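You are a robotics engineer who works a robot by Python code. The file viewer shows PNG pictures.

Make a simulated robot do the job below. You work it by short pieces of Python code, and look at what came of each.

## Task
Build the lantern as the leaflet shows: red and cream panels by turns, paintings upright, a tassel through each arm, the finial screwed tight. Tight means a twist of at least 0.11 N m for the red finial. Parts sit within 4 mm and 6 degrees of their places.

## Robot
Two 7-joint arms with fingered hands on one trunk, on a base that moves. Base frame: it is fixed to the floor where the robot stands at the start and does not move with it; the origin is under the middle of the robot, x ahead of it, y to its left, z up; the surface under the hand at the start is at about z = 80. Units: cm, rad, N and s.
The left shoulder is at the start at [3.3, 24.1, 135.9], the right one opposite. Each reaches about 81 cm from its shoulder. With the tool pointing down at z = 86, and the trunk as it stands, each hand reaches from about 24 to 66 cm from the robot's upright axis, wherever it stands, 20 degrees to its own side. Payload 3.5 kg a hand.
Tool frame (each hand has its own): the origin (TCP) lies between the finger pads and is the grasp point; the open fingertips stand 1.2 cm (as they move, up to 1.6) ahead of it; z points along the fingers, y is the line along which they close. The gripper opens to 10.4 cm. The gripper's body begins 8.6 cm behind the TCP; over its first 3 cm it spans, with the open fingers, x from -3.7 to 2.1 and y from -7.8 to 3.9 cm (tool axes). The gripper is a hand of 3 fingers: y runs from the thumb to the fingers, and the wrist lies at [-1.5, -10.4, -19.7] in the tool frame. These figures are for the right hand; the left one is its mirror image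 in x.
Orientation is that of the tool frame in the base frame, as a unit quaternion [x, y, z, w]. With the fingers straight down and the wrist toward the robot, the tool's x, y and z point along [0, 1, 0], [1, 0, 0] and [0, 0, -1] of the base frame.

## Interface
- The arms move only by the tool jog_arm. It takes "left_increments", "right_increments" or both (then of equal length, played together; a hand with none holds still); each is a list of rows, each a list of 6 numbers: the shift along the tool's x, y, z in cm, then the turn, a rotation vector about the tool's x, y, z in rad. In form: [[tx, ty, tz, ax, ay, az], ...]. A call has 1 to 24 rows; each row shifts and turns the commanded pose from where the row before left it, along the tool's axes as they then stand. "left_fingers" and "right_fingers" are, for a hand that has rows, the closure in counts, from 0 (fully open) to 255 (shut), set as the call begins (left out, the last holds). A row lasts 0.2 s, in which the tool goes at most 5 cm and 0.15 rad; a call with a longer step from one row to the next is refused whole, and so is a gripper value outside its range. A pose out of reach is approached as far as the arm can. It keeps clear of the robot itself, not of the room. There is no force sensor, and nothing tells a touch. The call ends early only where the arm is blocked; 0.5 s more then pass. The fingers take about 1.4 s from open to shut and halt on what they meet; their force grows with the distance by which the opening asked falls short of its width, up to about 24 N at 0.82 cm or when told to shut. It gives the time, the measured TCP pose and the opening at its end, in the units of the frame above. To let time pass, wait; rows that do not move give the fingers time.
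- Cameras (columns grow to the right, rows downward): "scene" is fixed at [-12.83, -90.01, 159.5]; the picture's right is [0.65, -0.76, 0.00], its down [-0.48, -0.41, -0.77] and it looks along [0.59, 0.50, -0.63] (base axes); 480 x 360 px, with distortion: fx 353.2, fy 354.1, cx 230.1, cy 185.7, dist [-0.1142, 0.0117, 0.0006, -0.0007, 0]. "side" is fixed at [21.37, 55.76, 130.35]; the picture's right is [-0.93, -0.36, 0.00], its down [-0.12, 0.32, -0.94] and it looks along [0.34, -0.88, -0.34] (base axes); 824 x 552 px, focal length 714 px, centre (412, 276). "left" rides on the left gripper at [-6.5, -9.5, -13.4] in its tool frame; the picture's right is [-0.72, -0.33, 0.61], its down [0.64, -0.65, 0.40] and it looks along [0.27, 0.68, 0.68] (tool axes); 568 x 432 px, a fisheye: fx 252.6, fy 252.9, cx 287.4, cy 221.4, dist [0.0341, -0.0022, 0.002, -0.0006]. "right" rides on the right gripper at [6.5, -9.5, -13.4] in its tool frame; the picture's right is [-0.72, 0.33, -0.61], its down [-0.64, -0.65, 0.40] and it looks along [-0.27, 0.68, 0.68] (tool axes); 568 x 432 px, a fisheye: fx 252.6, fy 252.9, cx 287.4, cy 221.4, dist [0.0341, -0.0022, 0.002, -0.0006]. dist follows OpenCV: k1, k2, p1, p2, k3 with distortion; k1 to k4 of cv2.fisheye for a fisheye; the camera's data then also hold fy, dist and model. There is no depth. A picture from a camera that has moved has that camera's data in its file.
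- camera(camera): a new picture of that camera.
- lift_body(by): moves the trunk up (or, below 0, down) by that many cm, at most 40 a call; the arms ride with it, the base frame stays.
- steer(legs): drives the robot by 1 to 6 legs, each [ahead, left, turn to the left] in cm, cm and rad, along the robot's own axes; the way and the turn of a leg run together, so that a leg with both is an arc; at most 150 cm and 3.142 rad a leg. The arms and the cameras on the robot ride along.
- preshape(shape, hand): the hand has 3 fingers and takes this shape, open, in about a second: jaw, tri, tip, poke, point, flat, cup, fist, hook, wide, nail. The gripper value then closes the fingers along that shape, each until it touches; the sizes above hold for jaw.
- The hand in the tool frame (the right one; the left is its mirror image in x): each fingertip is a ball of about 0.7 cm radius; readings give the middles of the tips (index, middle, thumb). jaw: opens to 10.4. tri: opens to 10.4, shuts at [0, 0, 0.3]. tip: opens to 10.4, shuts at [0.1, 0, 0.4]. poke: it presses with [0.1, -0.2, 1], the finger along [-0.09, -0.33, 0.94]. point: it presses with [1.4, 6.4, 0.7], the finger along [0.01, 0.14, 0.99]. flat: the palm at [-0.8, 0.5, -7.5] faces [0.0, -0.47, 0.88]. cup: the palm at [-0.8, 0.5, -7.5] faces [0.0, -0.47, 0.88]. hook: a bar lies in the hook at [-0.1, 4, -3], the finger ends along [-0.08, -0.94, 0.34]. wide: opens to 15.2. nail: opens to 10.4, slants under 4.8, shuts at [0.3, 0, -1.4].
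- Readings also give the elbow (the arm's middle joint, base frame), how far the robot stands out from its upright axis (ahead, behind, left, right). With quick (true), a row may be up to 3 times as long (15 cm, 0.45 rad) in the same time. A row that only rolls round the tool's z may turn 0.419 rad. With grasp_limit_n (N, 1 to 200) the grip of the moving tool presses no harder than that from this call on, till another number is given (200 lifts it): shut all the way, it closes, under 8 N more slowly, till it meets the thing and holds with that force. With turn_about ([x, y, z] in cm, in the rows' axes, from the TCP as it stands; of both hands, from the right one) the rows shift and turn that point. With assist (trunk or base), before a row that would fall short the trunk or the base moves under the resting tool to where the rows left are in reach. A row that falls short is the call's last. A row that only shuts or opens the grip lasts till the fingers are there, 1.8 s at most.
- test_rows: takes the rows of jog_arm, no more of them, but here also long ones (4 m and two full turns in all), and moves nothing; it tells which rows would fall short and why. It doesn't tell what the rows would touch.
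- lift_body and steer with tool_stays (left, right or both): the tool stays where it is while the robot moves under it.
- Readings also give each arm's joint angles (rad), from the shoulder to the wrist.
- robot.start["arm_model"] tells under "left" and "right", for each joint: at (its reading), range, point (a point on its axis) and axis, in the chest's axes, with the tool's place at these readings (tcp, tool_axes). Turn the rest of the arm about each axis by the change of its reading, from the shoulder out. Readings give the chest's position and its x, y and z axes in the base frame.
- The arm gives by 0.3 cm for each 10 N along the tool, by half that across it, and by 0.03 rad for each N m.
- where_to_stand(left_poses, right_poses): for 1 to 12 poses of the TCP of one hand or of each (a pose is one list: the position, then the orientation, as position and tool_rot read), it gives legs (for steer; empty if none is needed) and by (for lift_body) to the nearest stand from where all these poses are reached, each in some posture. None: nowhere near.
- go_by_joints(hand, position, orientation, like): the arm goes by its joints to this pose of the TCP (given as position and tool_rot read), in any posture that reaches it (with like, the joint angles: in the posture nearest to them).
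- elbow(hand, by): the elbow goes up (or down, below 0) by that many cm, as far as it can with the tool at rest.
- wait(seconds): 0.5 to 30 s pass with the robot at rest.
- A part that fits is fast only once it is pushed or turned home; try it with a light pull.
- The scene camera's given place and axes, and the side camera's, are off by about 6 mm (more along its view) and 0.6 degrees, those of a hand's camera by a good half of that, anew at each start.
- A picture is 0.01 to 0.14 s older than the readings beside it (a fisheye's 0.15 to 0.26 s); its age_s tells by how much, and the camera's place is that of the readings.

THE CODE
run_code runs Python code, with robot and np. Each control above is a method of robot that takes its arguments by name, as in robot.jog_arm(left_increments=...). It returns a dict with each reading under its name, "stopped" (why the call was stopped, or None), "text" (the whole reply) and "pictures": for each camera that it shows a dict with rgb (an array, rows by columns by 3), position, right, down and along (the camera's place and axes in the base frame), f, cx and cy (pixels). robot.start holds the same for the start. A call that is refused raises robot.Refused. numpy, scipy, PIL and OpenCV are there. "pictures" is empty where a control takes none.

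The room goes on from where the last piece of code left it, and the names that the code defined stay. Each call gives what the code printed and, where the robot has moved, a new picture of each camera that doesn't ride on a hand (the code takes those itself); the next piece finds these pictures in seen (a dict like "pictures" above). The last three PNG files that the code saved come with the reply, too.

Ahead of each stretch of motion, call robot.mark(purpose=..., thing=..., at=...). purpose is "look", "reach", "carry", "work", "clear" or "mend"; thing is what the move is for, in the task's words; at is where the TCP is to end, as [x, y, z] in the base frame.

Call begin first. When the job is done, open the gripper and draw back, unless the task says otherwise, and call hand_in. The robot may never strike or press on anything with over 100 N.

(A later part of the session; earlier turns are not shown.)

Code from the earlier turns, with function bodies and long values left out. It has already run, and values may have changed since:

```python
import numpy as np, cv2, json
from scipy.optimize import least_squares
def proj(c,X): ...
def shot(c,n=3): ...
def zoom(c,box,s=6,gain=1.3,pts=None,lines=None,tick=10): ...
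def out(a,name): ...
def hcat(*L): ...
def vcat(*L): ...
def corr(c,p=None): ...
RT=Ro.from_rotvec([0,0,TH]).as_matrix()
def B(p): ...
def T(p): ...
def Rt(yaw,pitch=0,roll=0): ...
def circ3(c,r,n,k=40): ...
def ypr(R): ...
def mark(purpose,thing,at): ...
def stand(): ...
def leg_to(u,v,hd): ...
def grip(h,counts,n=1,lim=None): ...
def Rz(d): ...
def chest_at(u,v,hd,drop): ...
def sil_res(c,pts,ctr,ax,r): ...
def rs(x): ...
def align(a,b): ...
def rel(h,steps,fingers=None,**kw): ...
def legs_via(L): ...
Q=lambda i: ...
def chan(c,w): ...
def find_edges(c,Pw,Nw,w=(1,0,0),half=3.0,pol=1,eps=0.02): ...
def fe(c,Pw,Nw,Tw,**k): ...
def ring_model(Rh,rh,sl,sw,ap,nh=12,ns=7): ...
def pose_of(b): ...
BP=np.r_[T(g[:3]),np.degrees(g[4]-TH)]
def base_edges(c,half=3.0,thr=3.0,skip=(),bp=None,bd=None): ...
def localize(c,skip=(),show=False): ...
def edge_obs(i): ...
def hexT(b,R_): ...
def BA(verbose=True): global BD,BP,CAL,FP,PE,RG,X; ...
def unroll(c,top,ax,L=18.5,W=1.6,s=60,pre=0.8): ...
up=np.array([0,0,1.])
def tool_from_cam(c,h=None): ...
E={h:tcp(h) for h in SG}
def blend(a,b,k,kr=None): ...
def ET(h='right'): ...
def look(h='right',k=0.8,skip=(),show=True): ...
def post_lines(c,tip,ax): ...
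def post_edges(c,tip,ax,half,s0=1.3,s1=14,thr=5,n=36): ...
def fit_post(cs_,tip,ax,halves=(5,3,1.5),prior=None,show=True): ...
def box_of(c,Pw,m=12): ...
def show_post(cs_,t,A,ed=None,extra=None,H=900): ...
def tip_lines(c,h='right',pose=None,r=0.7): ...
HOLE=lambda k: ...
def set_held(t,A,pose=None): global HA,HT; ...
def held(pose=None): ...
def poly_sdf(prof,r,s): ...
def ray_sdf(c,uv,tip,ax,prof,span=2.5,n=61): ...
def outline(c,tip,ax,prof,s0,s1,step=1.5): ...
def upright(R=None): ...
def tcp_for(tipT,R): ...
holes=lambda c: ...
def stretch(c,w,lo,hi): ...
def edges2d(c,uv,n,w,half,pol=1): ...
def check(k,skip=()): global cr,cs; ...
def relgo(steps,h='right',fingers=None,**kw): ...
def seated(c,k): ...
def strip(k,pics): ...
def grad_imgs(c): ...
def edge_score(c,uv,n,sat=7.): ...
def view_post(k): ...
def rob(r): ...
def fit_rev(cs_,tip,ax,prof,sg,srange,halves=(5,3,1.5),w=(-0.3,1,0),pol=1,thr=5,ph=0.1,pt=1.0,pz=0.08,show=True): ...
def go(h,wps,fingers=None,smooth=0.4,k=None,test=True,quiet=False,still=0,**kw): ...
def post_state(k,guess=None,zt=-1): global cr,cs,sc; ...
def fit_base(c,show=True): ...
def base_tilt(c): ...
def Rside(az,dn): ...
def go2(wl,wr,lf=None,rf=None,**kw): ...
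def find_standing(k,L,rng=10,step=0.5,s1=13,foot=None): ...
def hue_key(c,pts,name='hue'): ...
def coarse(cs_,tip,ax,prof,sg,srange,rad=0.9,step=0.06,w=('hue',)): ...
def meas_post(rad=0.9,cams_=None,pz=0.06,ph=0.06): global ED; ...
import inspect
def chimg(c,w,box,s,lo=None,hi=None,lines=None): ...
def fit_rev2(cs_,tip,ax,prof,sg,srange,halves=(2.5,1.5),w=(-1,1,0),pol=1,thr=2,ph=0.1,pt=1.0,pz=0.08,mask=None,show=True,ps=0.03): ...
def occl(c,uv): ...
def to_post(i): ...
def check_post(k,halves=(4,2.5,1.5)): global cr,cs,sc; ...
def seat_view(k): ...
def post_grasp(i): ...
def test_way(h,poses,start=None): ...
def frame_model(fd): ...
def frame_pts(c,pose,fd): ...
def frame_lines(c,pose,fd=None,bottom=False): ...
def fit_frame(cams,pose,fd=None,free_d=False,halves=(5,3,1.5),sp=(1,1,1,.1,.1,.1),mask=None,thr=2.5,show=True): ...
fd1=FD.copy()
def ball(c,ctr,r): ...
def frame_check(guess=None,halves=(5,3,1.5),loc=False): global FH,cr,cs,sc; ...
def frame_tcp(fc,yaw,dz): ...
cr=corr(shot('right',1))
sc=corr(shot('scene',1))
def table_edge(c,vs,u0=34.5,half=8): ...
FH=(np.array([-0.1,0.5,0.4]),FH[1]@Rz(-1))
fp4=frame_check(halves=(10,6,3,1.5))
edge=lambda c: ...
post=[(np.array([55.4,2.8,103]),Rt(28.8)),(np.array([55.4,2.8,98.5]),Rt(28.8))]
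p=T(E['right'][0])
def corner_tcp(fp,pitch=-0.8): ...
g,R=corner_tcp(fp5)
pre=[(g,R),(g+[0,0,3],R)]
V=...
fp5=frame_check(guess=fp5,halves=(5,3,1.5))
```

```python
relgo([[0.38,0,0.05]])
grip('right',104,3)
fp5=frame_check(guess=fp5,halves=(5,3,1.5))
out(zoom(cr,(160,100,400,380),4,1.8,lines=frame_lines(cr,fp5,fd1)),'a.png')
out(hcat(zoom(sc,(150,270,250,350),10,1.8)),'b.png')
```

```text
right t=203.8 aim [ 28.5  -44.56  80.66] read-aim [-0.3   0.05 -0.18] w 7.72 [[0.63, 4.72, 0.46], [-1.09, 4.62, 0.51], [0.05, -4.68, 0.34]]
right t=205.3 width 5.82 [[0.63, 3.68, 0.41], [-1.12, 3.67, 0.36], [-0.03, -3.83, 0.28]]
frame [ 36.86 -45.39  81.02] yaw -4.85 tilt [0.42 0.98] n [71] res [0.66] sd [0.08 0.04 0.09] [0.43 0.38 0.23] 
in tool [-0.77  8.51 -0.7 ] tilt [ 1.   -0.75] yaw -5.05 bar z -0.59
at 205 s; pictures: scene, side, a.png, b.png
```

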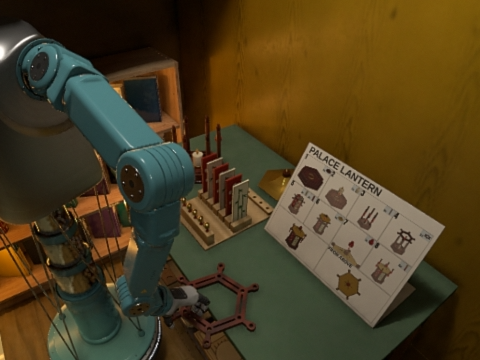

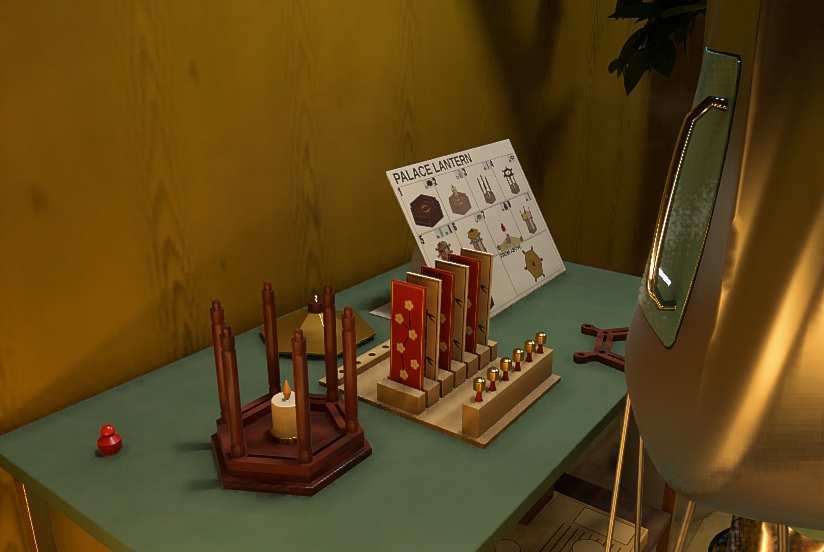

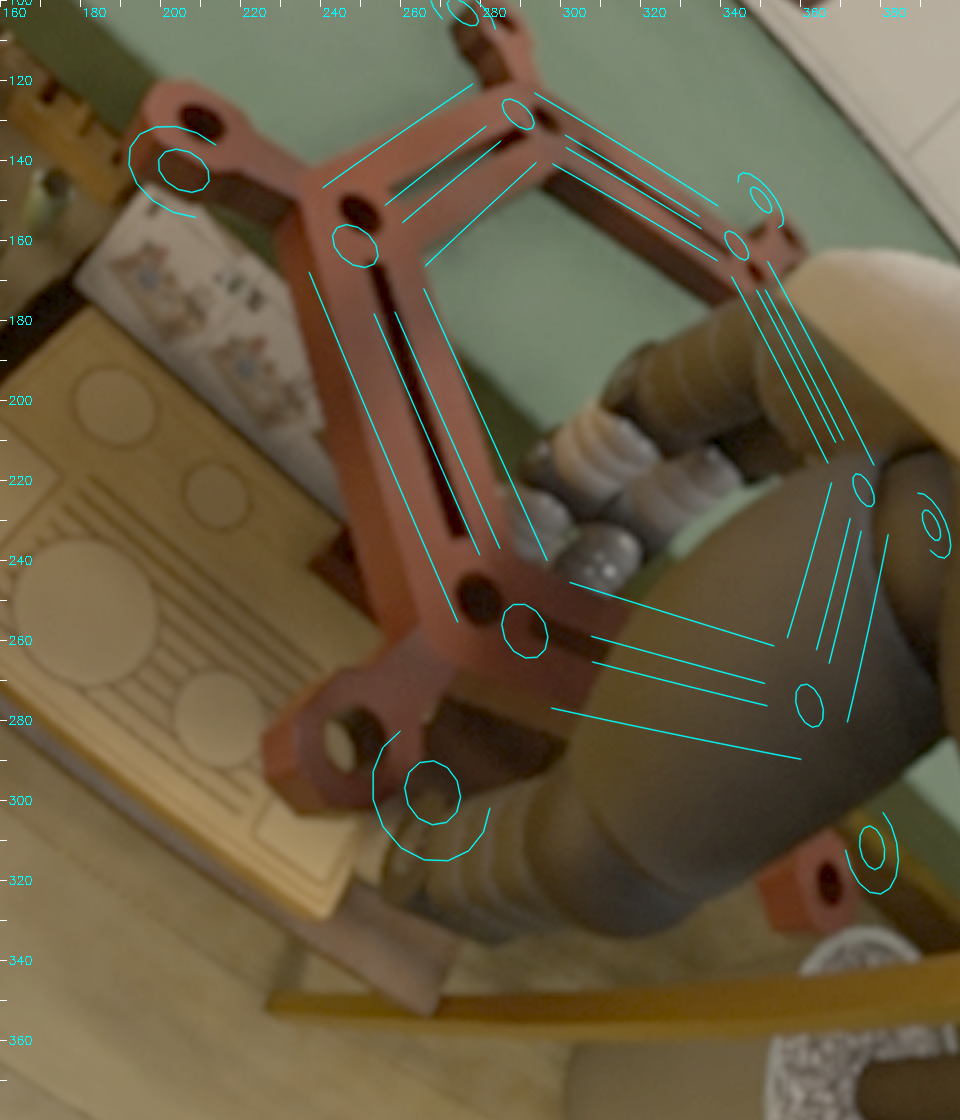

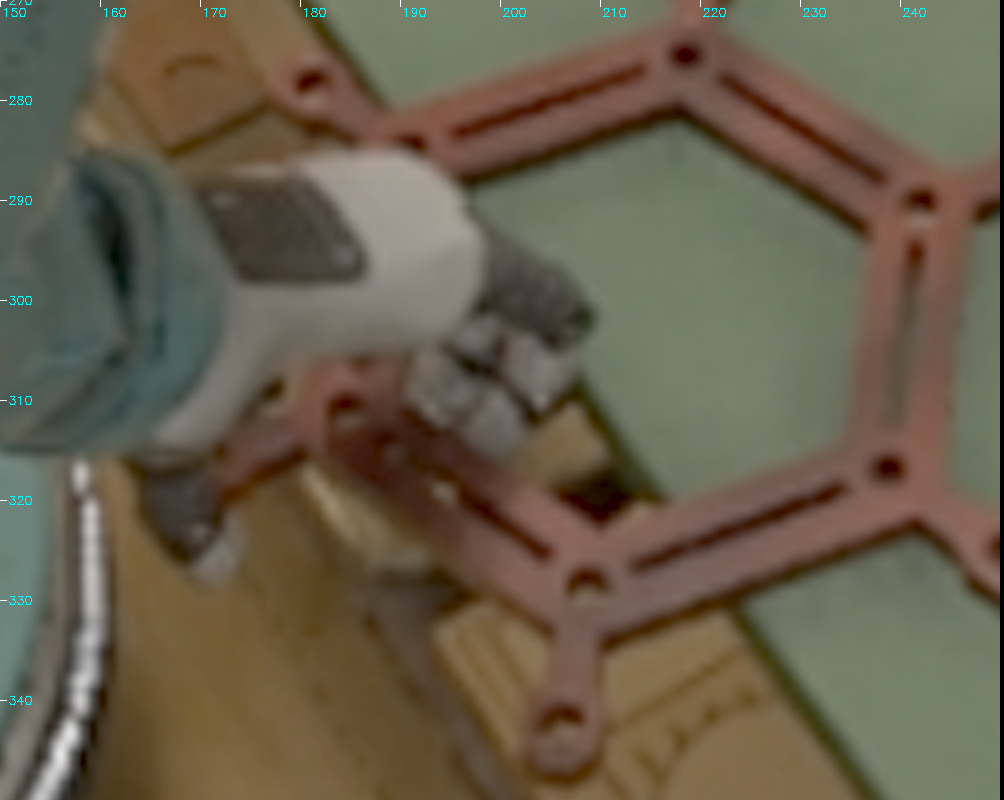

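```python
cr=corr(shot('right')); sc=corr(shot('scene')); cs=corr(shot('side'))
def frame_from_holes(c,uvs,ids,z=80.9):
    Pm=np.array([[ (7.88 if i<6 else 11.45)*np.cos(i*np.pi/3),(7.88 if i<6 else 11.45)*np.sin(i*np.pi/3),0] for i in ids])
    f=lambda x:(proj(c,Pm@pose_of([x[0],x[1],z,x[2]])[1].T+pose_of([x[0],x[1],z,x[2]])[0])-np.array(uvs)).ravel()
    s=least_squares(f,[37,-45,-10]); print(s.x,np.abs(s.fun).max()); return pose_of([s.x[0],s.x[1],z,s.x[2]])
g0=frame_from_holes(cr,[(280,249),(249.5,153),(210,131),(367,321)],[3,2,8,10])
fp6=frame_check(guess=g0,halves=(4,3,1.5))
out(zoom(cr,(160,80,400,380),3,1.8,lines=frame_lines(cr,fp6,fd1)),'a.png')
out(hcat(zoom(sc,(150,240,280,350),7,1.8,lines=frame_lines(sc,fp6,fd1))),'b.png')
print(T(tool_from_cam(cr)[0]),table_edge(cr,np.r_[np.arange(-47,-42,1.),np.arange(-33,-27,1.5)],u0=34.3,half=4))
```

```text
[ 36.72 -45.4  -12.14] 0.5658727308634752
frame [ 36.68 -45.41  80.95] yaw -12.16 tilt [-0.03  0.01] n [221] res [0.23] sd [0.03 0.01 0.02] [0.14 0.11 0.11] 
in tool [-0.79  8.33 -0.63] tilt [ 0.03 -1.21] yaw -12.36 bar z -0.45
[ 28.34 -44.65  80.5 ] [[ 34.01 -46.91   0.51]
 [ 34.18 -45.97  -0.08]
 [ 34.13 -44.96   0.31]
 [ 34.85 -44.11   0.  ]
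 [ 34.42 -43.02   2.95]
 [ 34.58 -32.94   9.6 ]
 [ 34.52 -31.45   2.63]
 [ 34.6  -29.91   2.69]
 [ 34.62 -28.38   3.2 ]]
at 205 s; pictures: a.png, b.png
```

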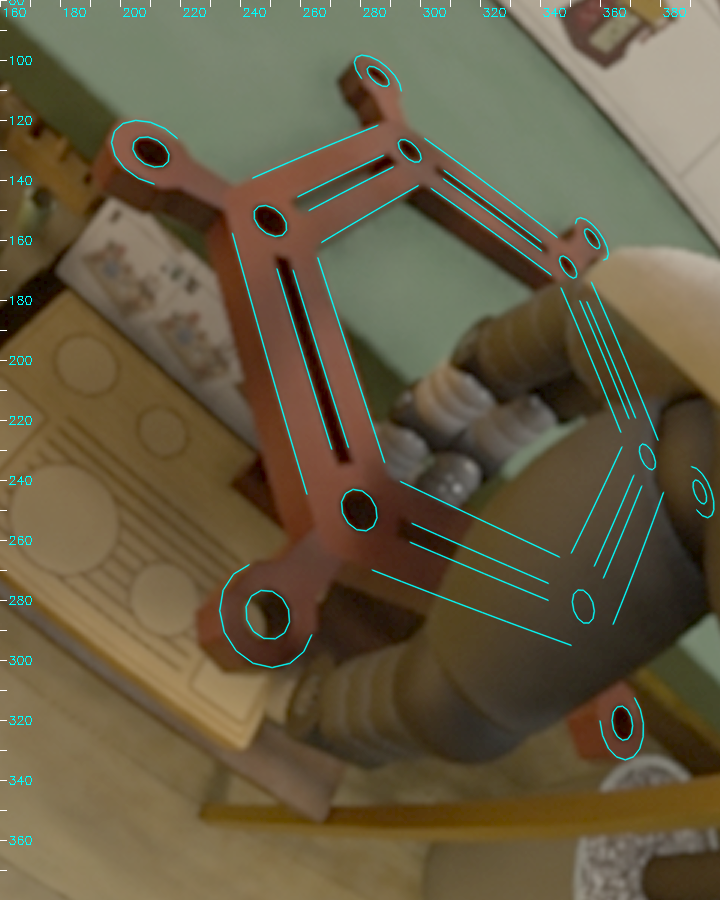

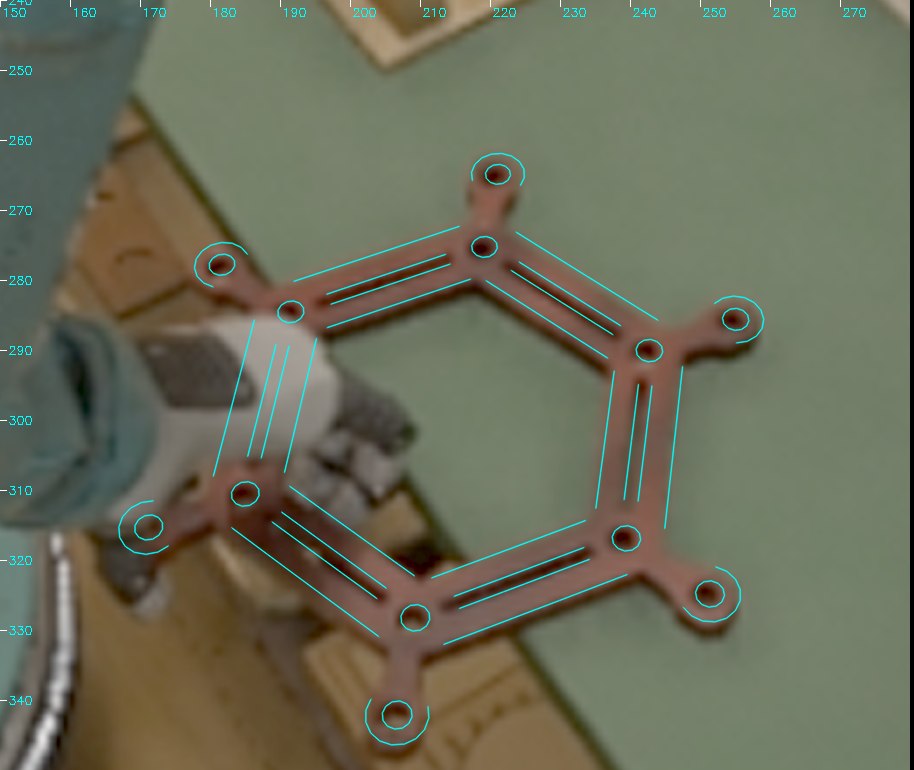

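```python
E['right']=tool_from_cam(cr); p=T(E['right'][0])
R=Rt(-12.16+30,0); g=T(fp6[0]-R@np.array([-0.15,6.87-0.05,-0.15])); print(g)
mark('mend','top frame',g)
go('right',[(p+[0.45,-0.3,0.7],None,0.7),(g+[-0.2,0,0.9],R,1.4,0.12)],k=0)
go('right',[(g+[-0.1,0,0.9],R,0.1),(g,R,0.6)],fingers=160,still=1,k=0)
fp6=frame_check(guess=fp6,halves=(4,3,1.5))
out(zoom(cr,(160,80,400,380),3,1.8,lines=frame_lines(cr,fp6,fd1)),'a.png')
out(hcat(zoom(sc,(150,270,250,350),10,1.8)),'b.png')
```

```text
[ 30.14 -47.36  80.8 ]
right t=206.9 aim [ 29.94 -47.36  81.7 ] read-aim [-0.14  0.05  0.14] [-0.15  0.21  0.14] w 5.95 q [-0.64  1.38 -1.16  1.46  1.58  0.91 -0.07] elb [ 26.73 -48.41 128.82]
right t=208.9 aim [ 30.14 -47.36  80.8 ] read-aim [-0.3   0.12  0.11] [-0.2   0.11  0.14] w 3.96 q [-0.62  1.35 -1.15  1.42  1.56  0.89 -0.06] elb [ 26.49 -48.26 127.59]
frame [ 36.62 -45.3   80.86] yaw -11.91 tilt [-0.05 -0.07] n [196] res [0.25] sd [0.03 0.01 0.03] [0.16 0.12 0.11] 
in tool [-0.27  6.89 -0.12] tilt [-0.18 -0.05] yaw -29.92 bar z -0.11
at 209 s; pictures: scene, side, a.png, b.png
```

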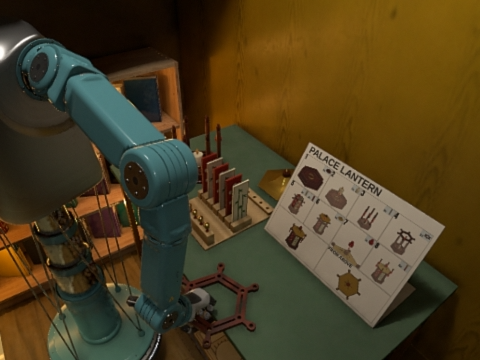

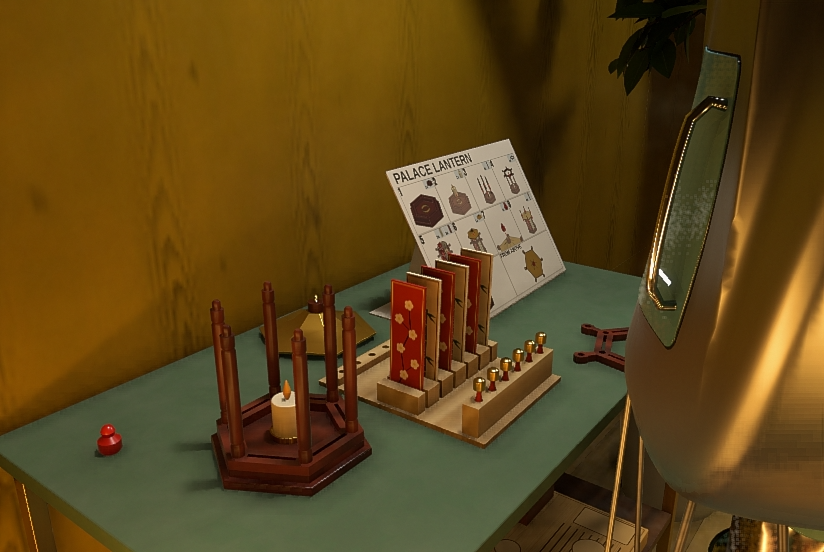

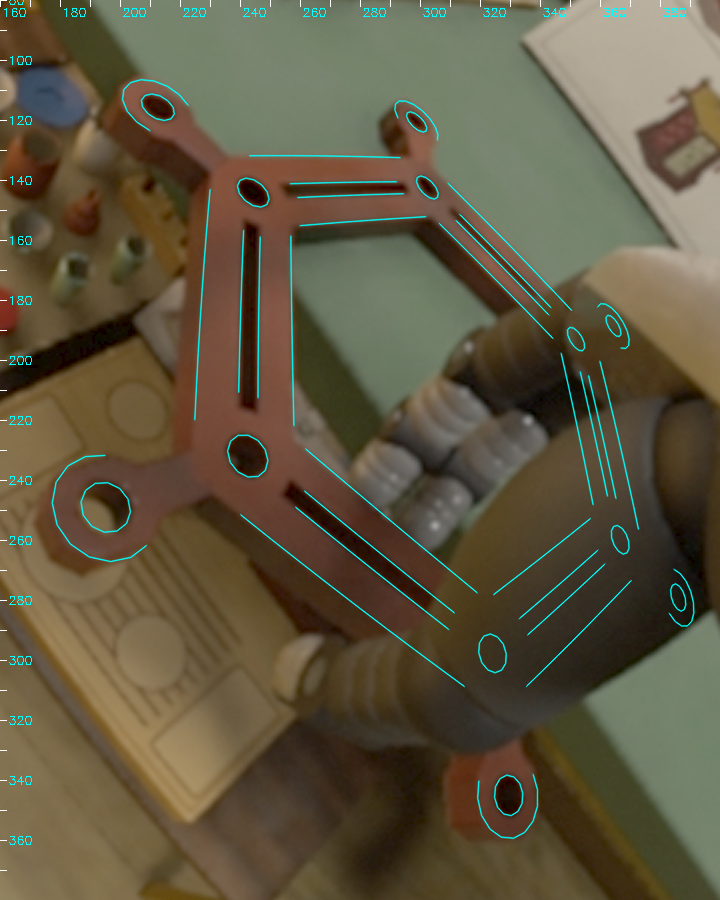

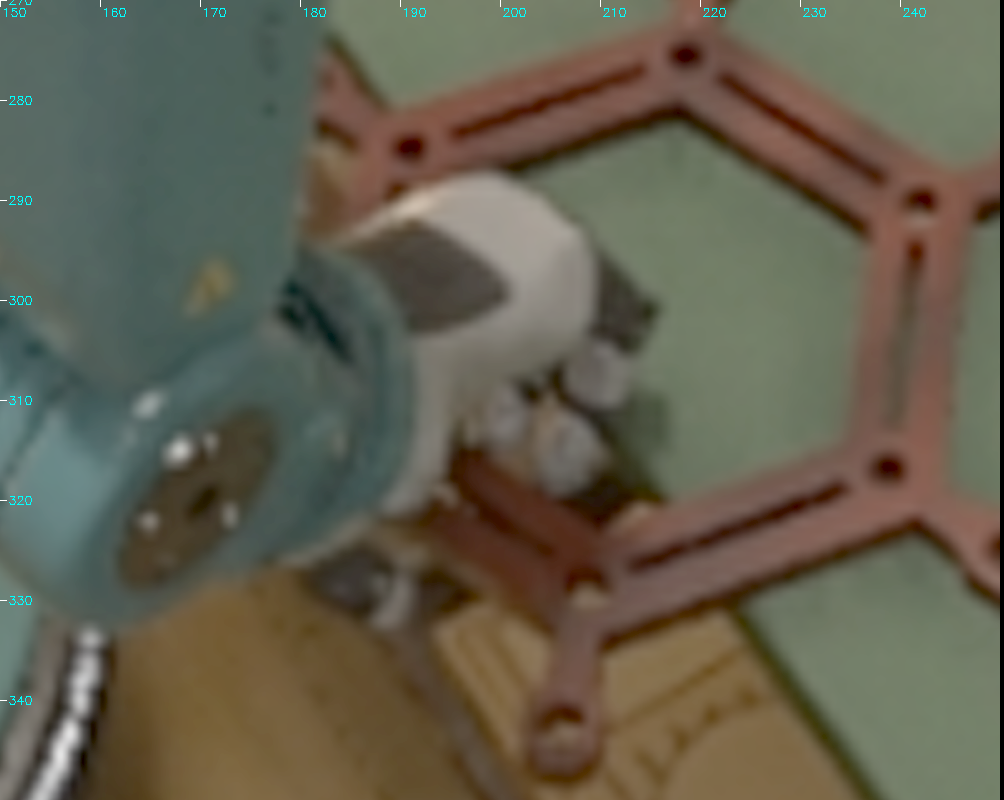

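```python
relgo([[0,0,-0.14],[0,0,0],[0,0,0],[0,0,0]],fingers=208)
fp6=frame_check(guess=fp6,halves=(6,3,1.5))
out(zoom(cr,(160,80,400,380),3,1.8,lines=frame_lines(cr,fp6,fd1)),'a.png')
out(zoom(cr,(235,210,335,325),8,2.2),'b.png')
```

```text
right t=210.2 aim [ 30.14 -47.36  80.66] read-aim [0.   0.15 0.03] w 2.23 [[0.59, 1.65, 0.5], [-1.11, 1.86, 0.31], [0.01, -1.69, 0.2]]
frame [ 36.58 -45.3   81.06] yaw -11.72 tilt [ 0.13 -0.17] n [205] res [0.23] sd [0.03 0.01 0.02] [0.15 0.11 0.1 ] 
in tool [-0.21  6.76 -0.28] tilt [-0.2   0.11] yaw -29.65 bar z -0.29
at 210 s; pictures: scene, side, a.png, b.png
```

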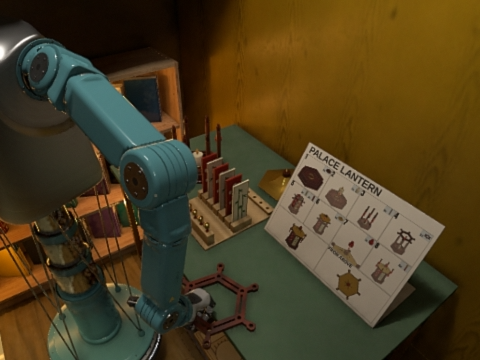

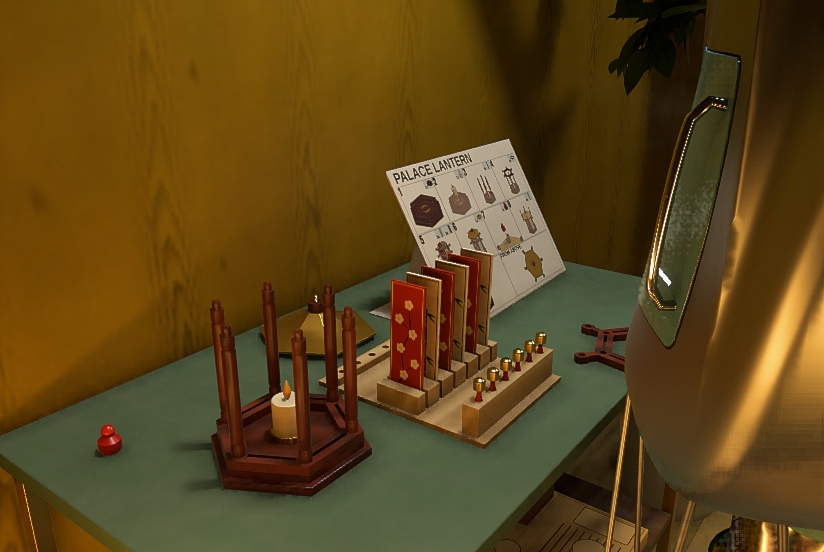

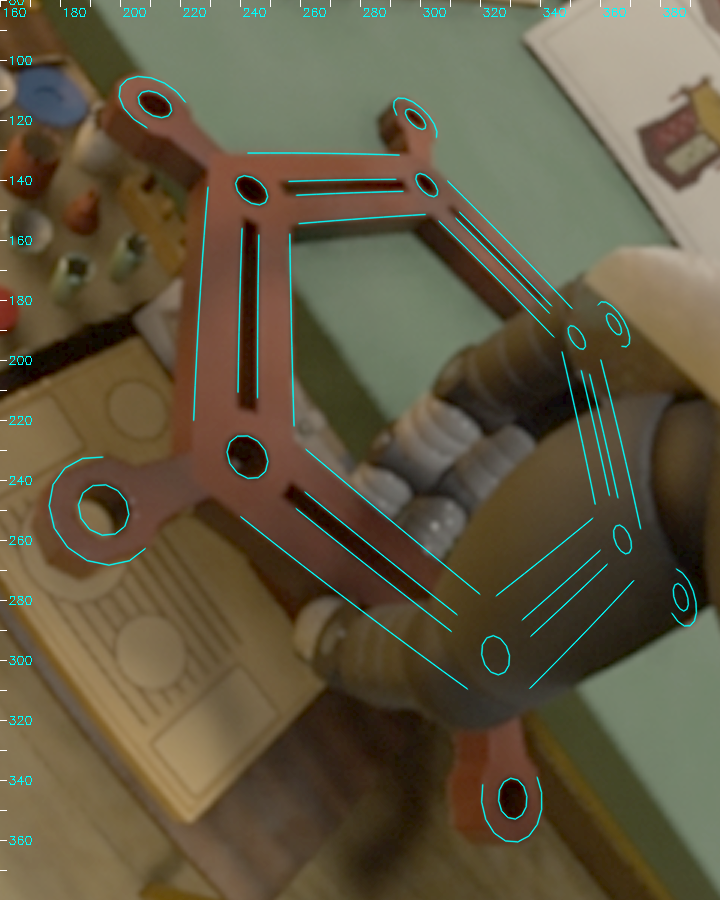

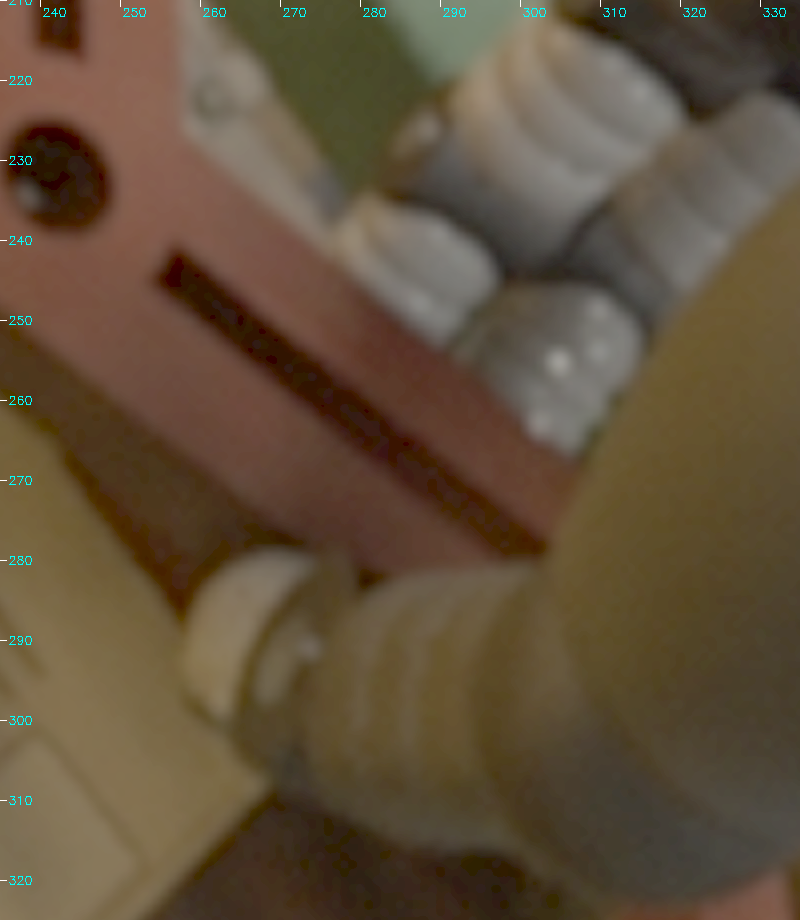

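```python
mark('carry','top frame',[57.5,3.7,98.8])
p=T(E['right'][0]); yw=ypr(E['right'][1])[0]
go('right',[(p+[0,0,1.3],Rt(yw,3),0.5)],still=2,k=0)
fp7=frame_check(halves=(10,6,3,1.5))
out(zoom(cr,(160,80,400,380),3,1.8,lines=frame_lines(cr,fp7,fd1)),'a.png')
out(hcat(zoom(cs,(555,300,640,375),8,1.8,lines=frame_lines(cs,fp7,fd1)),zoom(sc,(150,240,280,350),6,1.8,lines=frame_lines(sc,fp7,fd1))),'b.png')
```

```text
right t=212.1 aim [ 30.14 -47.36  81.96] read-aim [-0.01  0.1   0.08] [ 0.06  0.1  -0.02] w 2.23 q [-0.65  1.36 -1.15  1.43  1.56  0.97 -0.05] elb [ 26.44 -48.25 127.75]
frame [ 36.63 -45.24  82.31] yaw -10.60 tilt [ 1.09 -2.02] n [189] res [0.21] sd [0.03 0.01 0.03] [0.15 0.12 0.13] 
in tool [-0.09  6.74  0.18] tilt [-2.35  3.58] yaw -28.59 bar z -0.24
at 212 s; pictures: scene, side, a.png, b.png
```

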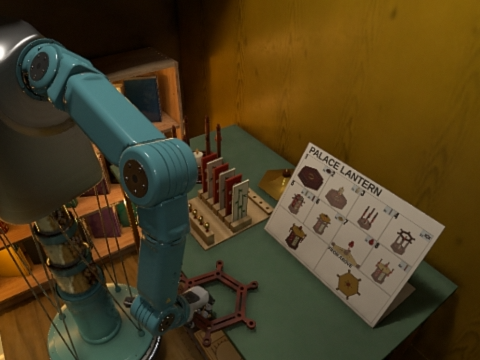

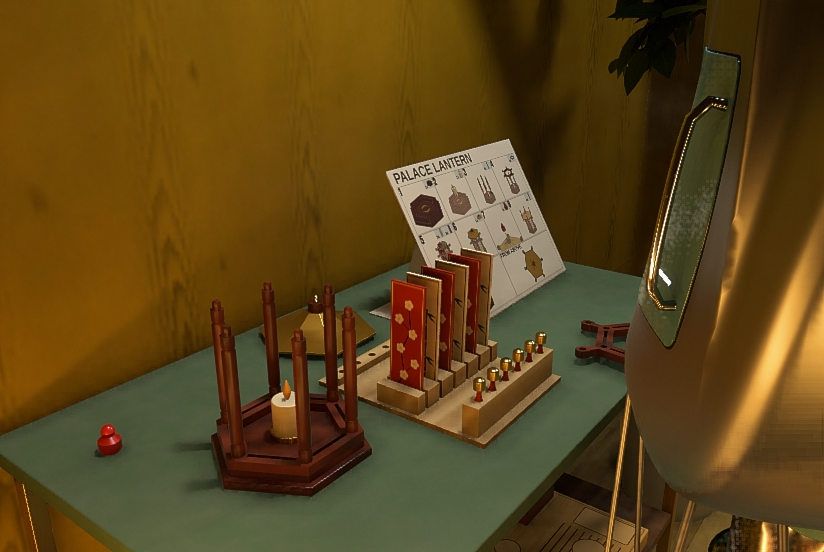

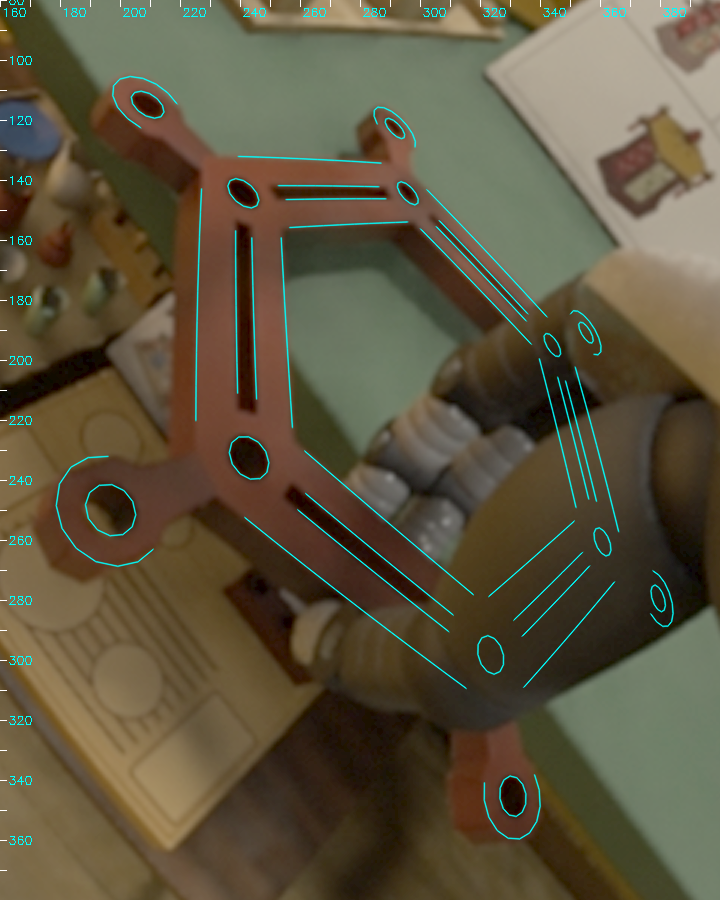

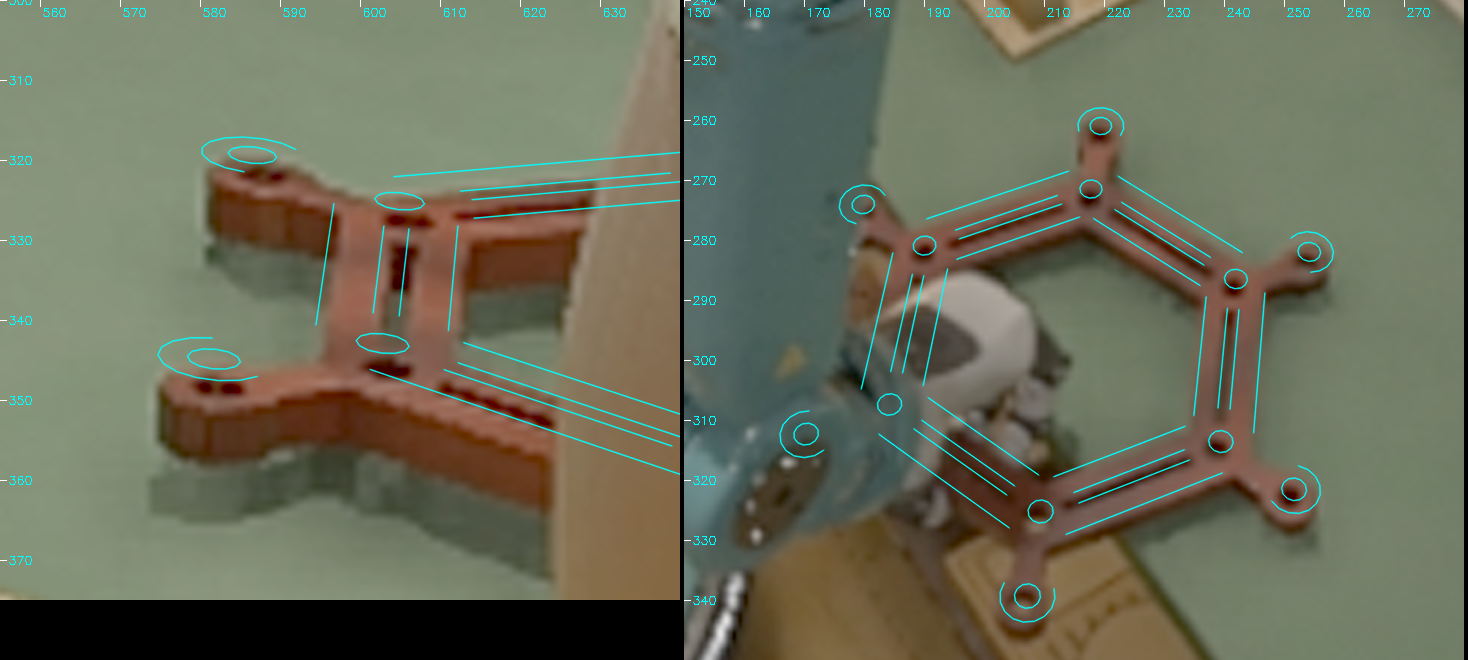

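```python
p=T(E['right'][0])
go('right',[(p+[0.5,0,0.4],Rt(yw,4),0.7),(p+[6.5,0.5,0.7],Rt(yw+5,4.5),1.6)],still=1,k=0)
fp7=frame_check(halves=(10,6,3,1.5))
out(zoom(cr,(160,80,400,380),3,1.8,lines=frame_lines(cr,fp7,fd1)),'a.png')
out(hcat(zoom(cs,(530,290,640,375),7,1.8,lines=frame_lines(cs,fp7,fd1)),zoom(sc,(160,230,290,340),6,1.8,lines=frame_lines(sc,fp7,fd1))),'b.png')
```

```text
right t=214.0 aim [ 36.64 -46.86  82.66] read-aim [-0.23  0.05  0.14] [ 0.08 -0.2  -0.06] w 2.26 q [-0.56  1.42 -1.1   1.41  1.45  0.86  0.03] elb [ 28.05 -48.25 129.28]
frame [ 42.88 -44.45  83.01] yaw -7.26 tilt [ 0.21 -2.34] n [229] res [0.18] sd [0.02 0.01 0.02] [0.12 0.1  0.09] 
in tool [-0.25  6.74  0.25] tilt [-2.33  4.04] yaw -30.19 bar z -0.23
at 214 s; pictures: scene, side, a.png, b.png
```

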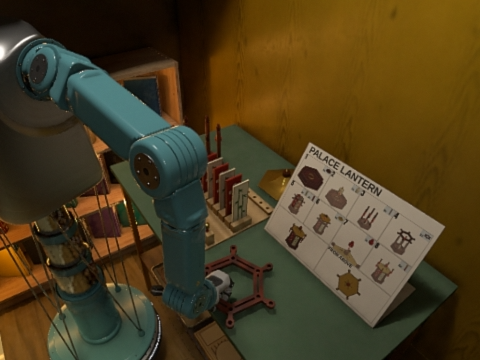

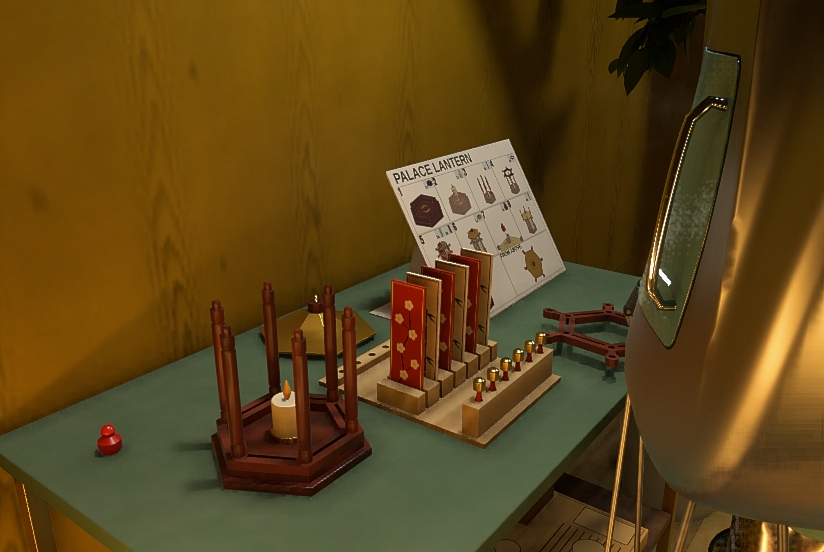

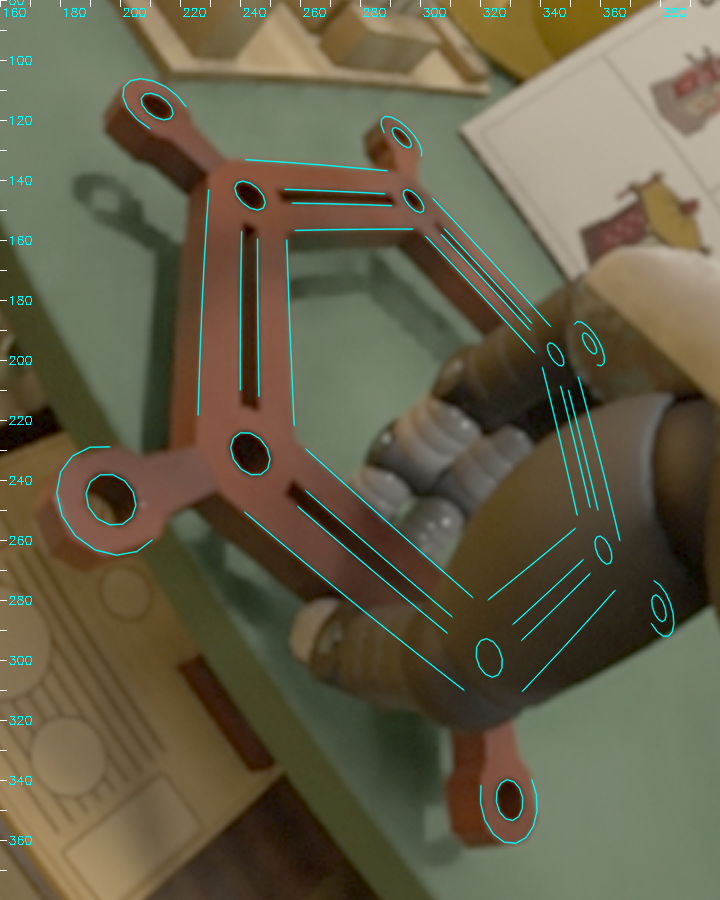

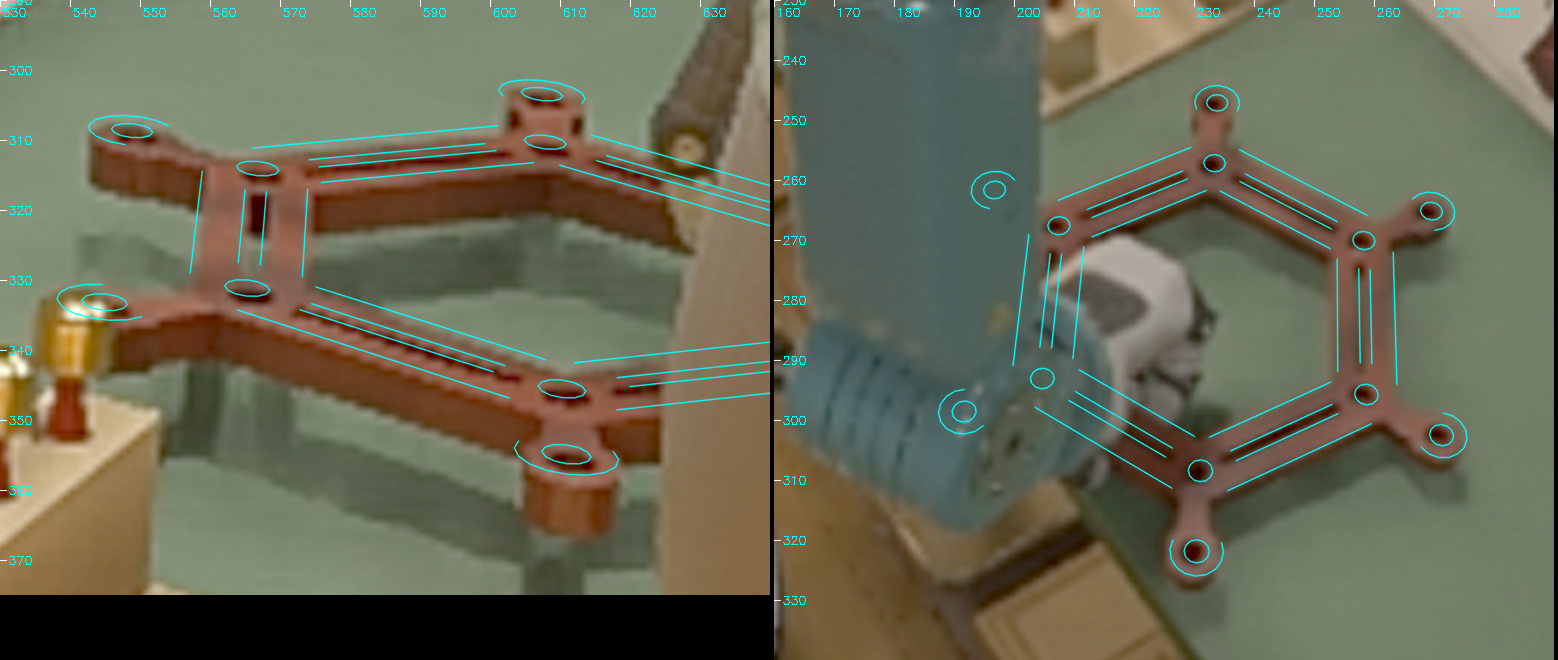

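```python
def lvl(yaw):
    R=Rt(yaw); return align(R@FH[1][:,2],up)@R
def frame_goal(yawc,z):
    """tool pose that puts the frame's top face level at height z over the base, its corner 0 at yawc"""
    Rf=RT@Rz(yawc); R=Rf@FH[1].T; return T(B(np.r_[BP[:2],z])-R@FH[0]),R
for yc in (-31.18,28.82):
    gp,Rg=frame_goal(yc,101); print(gp,ypr(Rg))
    for nm,v in {'d':[((41,-47.5,85),35),((46,-47,103),35),((56,-18,103),35)],'d2':[((41,-47.5,85),40),((47,-47,103),45),((58,-18,103),50)],'d3':[((42,-47.5,86),30),((47,-46,103),30),((56,-18,103),20)]}.items():
        print(yc,nm,test_way('right',[(np.array(p_,float),lvl(y)) for p_,y in v]+[(gp+[0,0,2],Rg),(gp-[0,0,2.2],Rg)]).split('\n')[0][:200])
```

```text
[ 56.68   7.61 100.76] [-0.91  4.04 -2.34]
-31.18 d every row is in reach
-31.18 d2 every row is in reach
-31.18 d3 every row is in reach
[ 59.73   1.59 100.76] [59.09  4.04 -2.34]
28.82 d every row is in reach
28.82 d2 every row is in reach
28.82 d3 every row is in reach
at 214 s; pictures: scene, side
```

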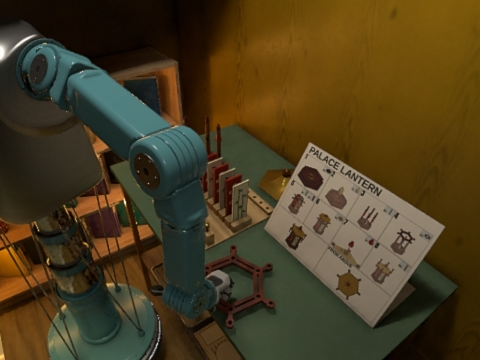

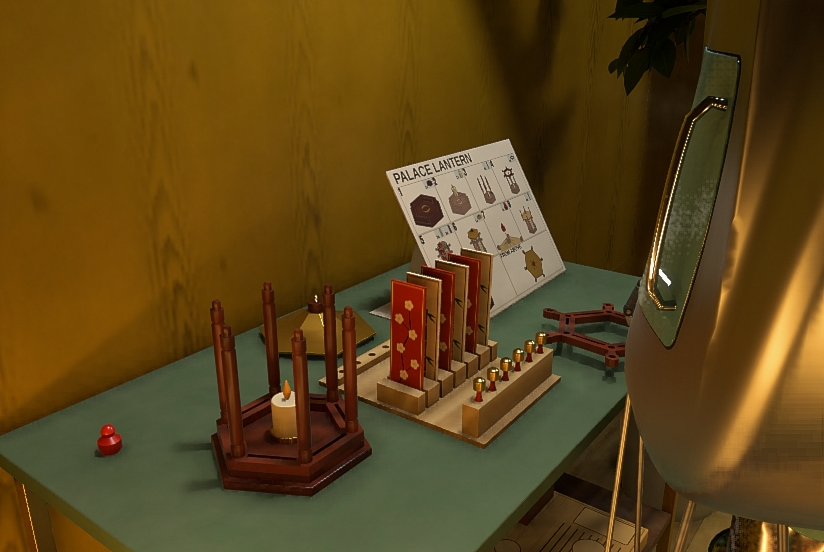

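```python
gp,Rg=frame_goal(28.82,98.99); mark('carry','top frame',gp)
go('right',[(np.array([41,-47.7,85.]),lvl(38),1.8,0.09),(np.array([47,-47.5,103.]),lvl(45),2.5)],still=1,smooth=0.6)
fp7=frame_check(halves=(10,6,3,1.5))
out(zoom(cr,(160,80,400,380),3,1.8,lines=frame_lines(cr,fp7,fd1)),'a.png')
```

```text
right t=217.5 aim [ 47.  -47.5 103. ] read-aim [-0.2   0.17  0.09] [ 0.04 -0.1   0.1 ] w 2.09 q [-0.44  2.08 -1.24  1.66  1.14  1.01  0.31] elb [ 36.37 -43.36 146.79]
frame [ 51.78 -42.69 103.12] yaw 16.49 tilt [-0.63  1.32] n [205] res [0.25] sd [0.03 0.01 0.02] [0.12 0.14 0.1 ] 
in tool [-0.1   6.68  0.45] tilt [-1.18  4.85] yaw -28.76 bar z -0.12
at 217 s; pictures: scene, side, a.png
```

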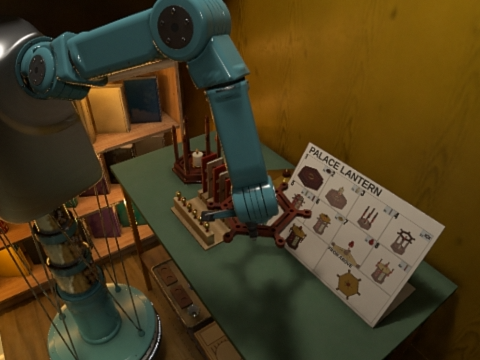

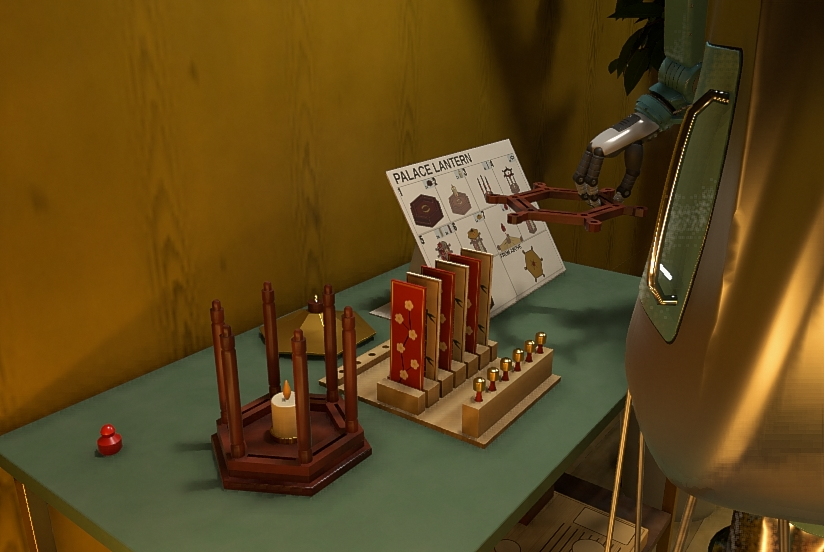

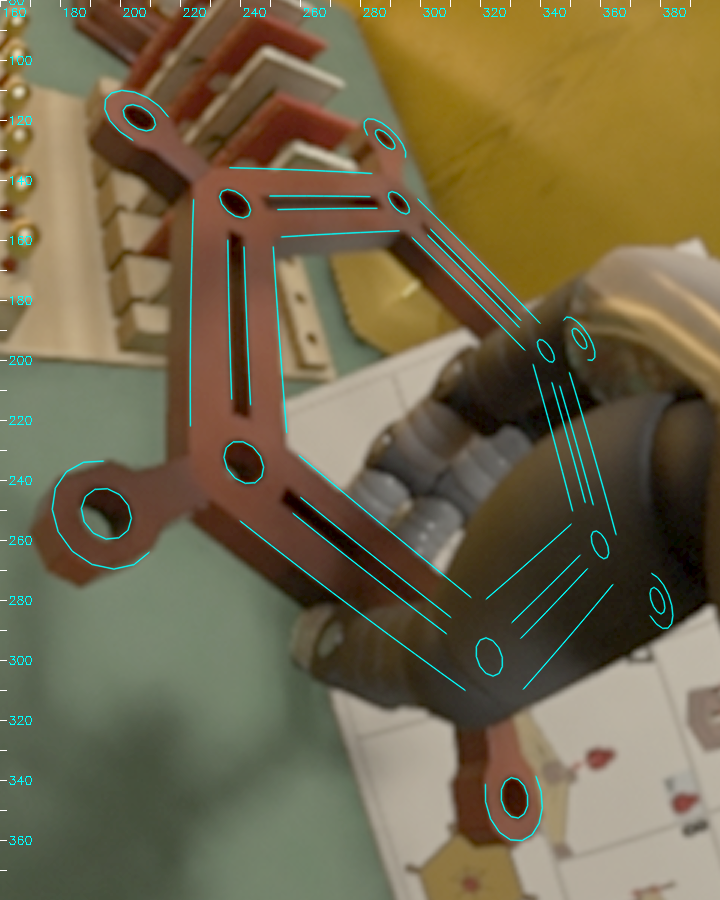

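```python
gp,Rg=frame_goal(28.82,101.0)
print(test_way('right',[(np.array([57,-18,103.]),lvl(53)),(gp+[0,-2,1.5],Rg),(gp,Rg),(gp-[0,0,2.2],Rg)]).split('\n')[0][:200])
go('right',[(np.array([57,-18,103.]),lvl(53),3.8),(gp+[0,-2.5,1.6],Rg,3.8),(gp,Rg,1.6)],still=1,smooth=0.6)
fp7=frame_check(halves=(6,3,1.5),loc=True)
def pegs(c,r=0.45):
    L=[]
    for k in range(6):
        L.append((proj(c,circ3(B(HOLE(k)+[0,0,15.0]),0.75)),(255,255,0))); L.append((proj(c,circ3(B(HOLE(k)+[0,0,15.9]),0.4)),(255,255,0)))
    return L
out(zoom(cr,(130,80,400,380),4,1.8,lines=frame_lines(cr,fp7,fd1)+pegs(cr)),'a.png')
out(vcat(zoom(cs,(170,250,400,370),6,1.6),zoom(cs,(170,250,400,370),6,1.6,lines=frame_lines(cs,fp7,fd1)+pegs(cs))),'b.png')
```

```text
every row is in reach
right t=221.8 aim [ 59.74   1.65 100.88] read-aim [-0.12  0.06  0.04] [-0.39  0.23 -0.07] w 2.04 q [ 0.52  0.73 -0.68  1.9   0.79 -1.06  0.1 ] elb [ 39.63 -32.62 116.07]
loc 115 med 0.28 [-0.07 -0.22 -0.04] [ 0.01 -0.03 -0.46]
  vision-E [-0.2   0.14  0.11] [-0.35 -0.03  0.51] read-vision [ 0.05 -0.13 -0.03]
frame [ 62.97   7.22 101.36] yaw 28.68 tilt [-0.45  1.65] n [16] res [0.26] sd [0.14 0.09 0.16] [0.77 0.59 0.26] 
in tool [-0.03  6.38  0.08] tilt [-0.14  5.6 ] yaw -29.39 bar z -0.55
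Traceback (most recent call last):
  File "code154", line 10, in <module>
    out(zoom(cr,(130,80,400,380),4,1.8,lines=frame_lines(cr,fp7,fd1)+pegs(cr)),'a.png')
                                                                     ~~~~^^^^
  File "code154", line 8, in pegs
    L.append((proj(c,circ3(B(HOLE(k)+[0,0,15.0]),0.75)),(255,255,0))); L.append((proj(c,circ3(B(HOLE(k)+[0,0,15.9]),0.4)),(255,255,0)))
                     ~~~~~^^^^^^^^^^^^^^^^^^^^^^^^^^^^
TypeError: circ3() missing 1 required positional argument: 'n'
at 222 s; pictures: scene, side
```

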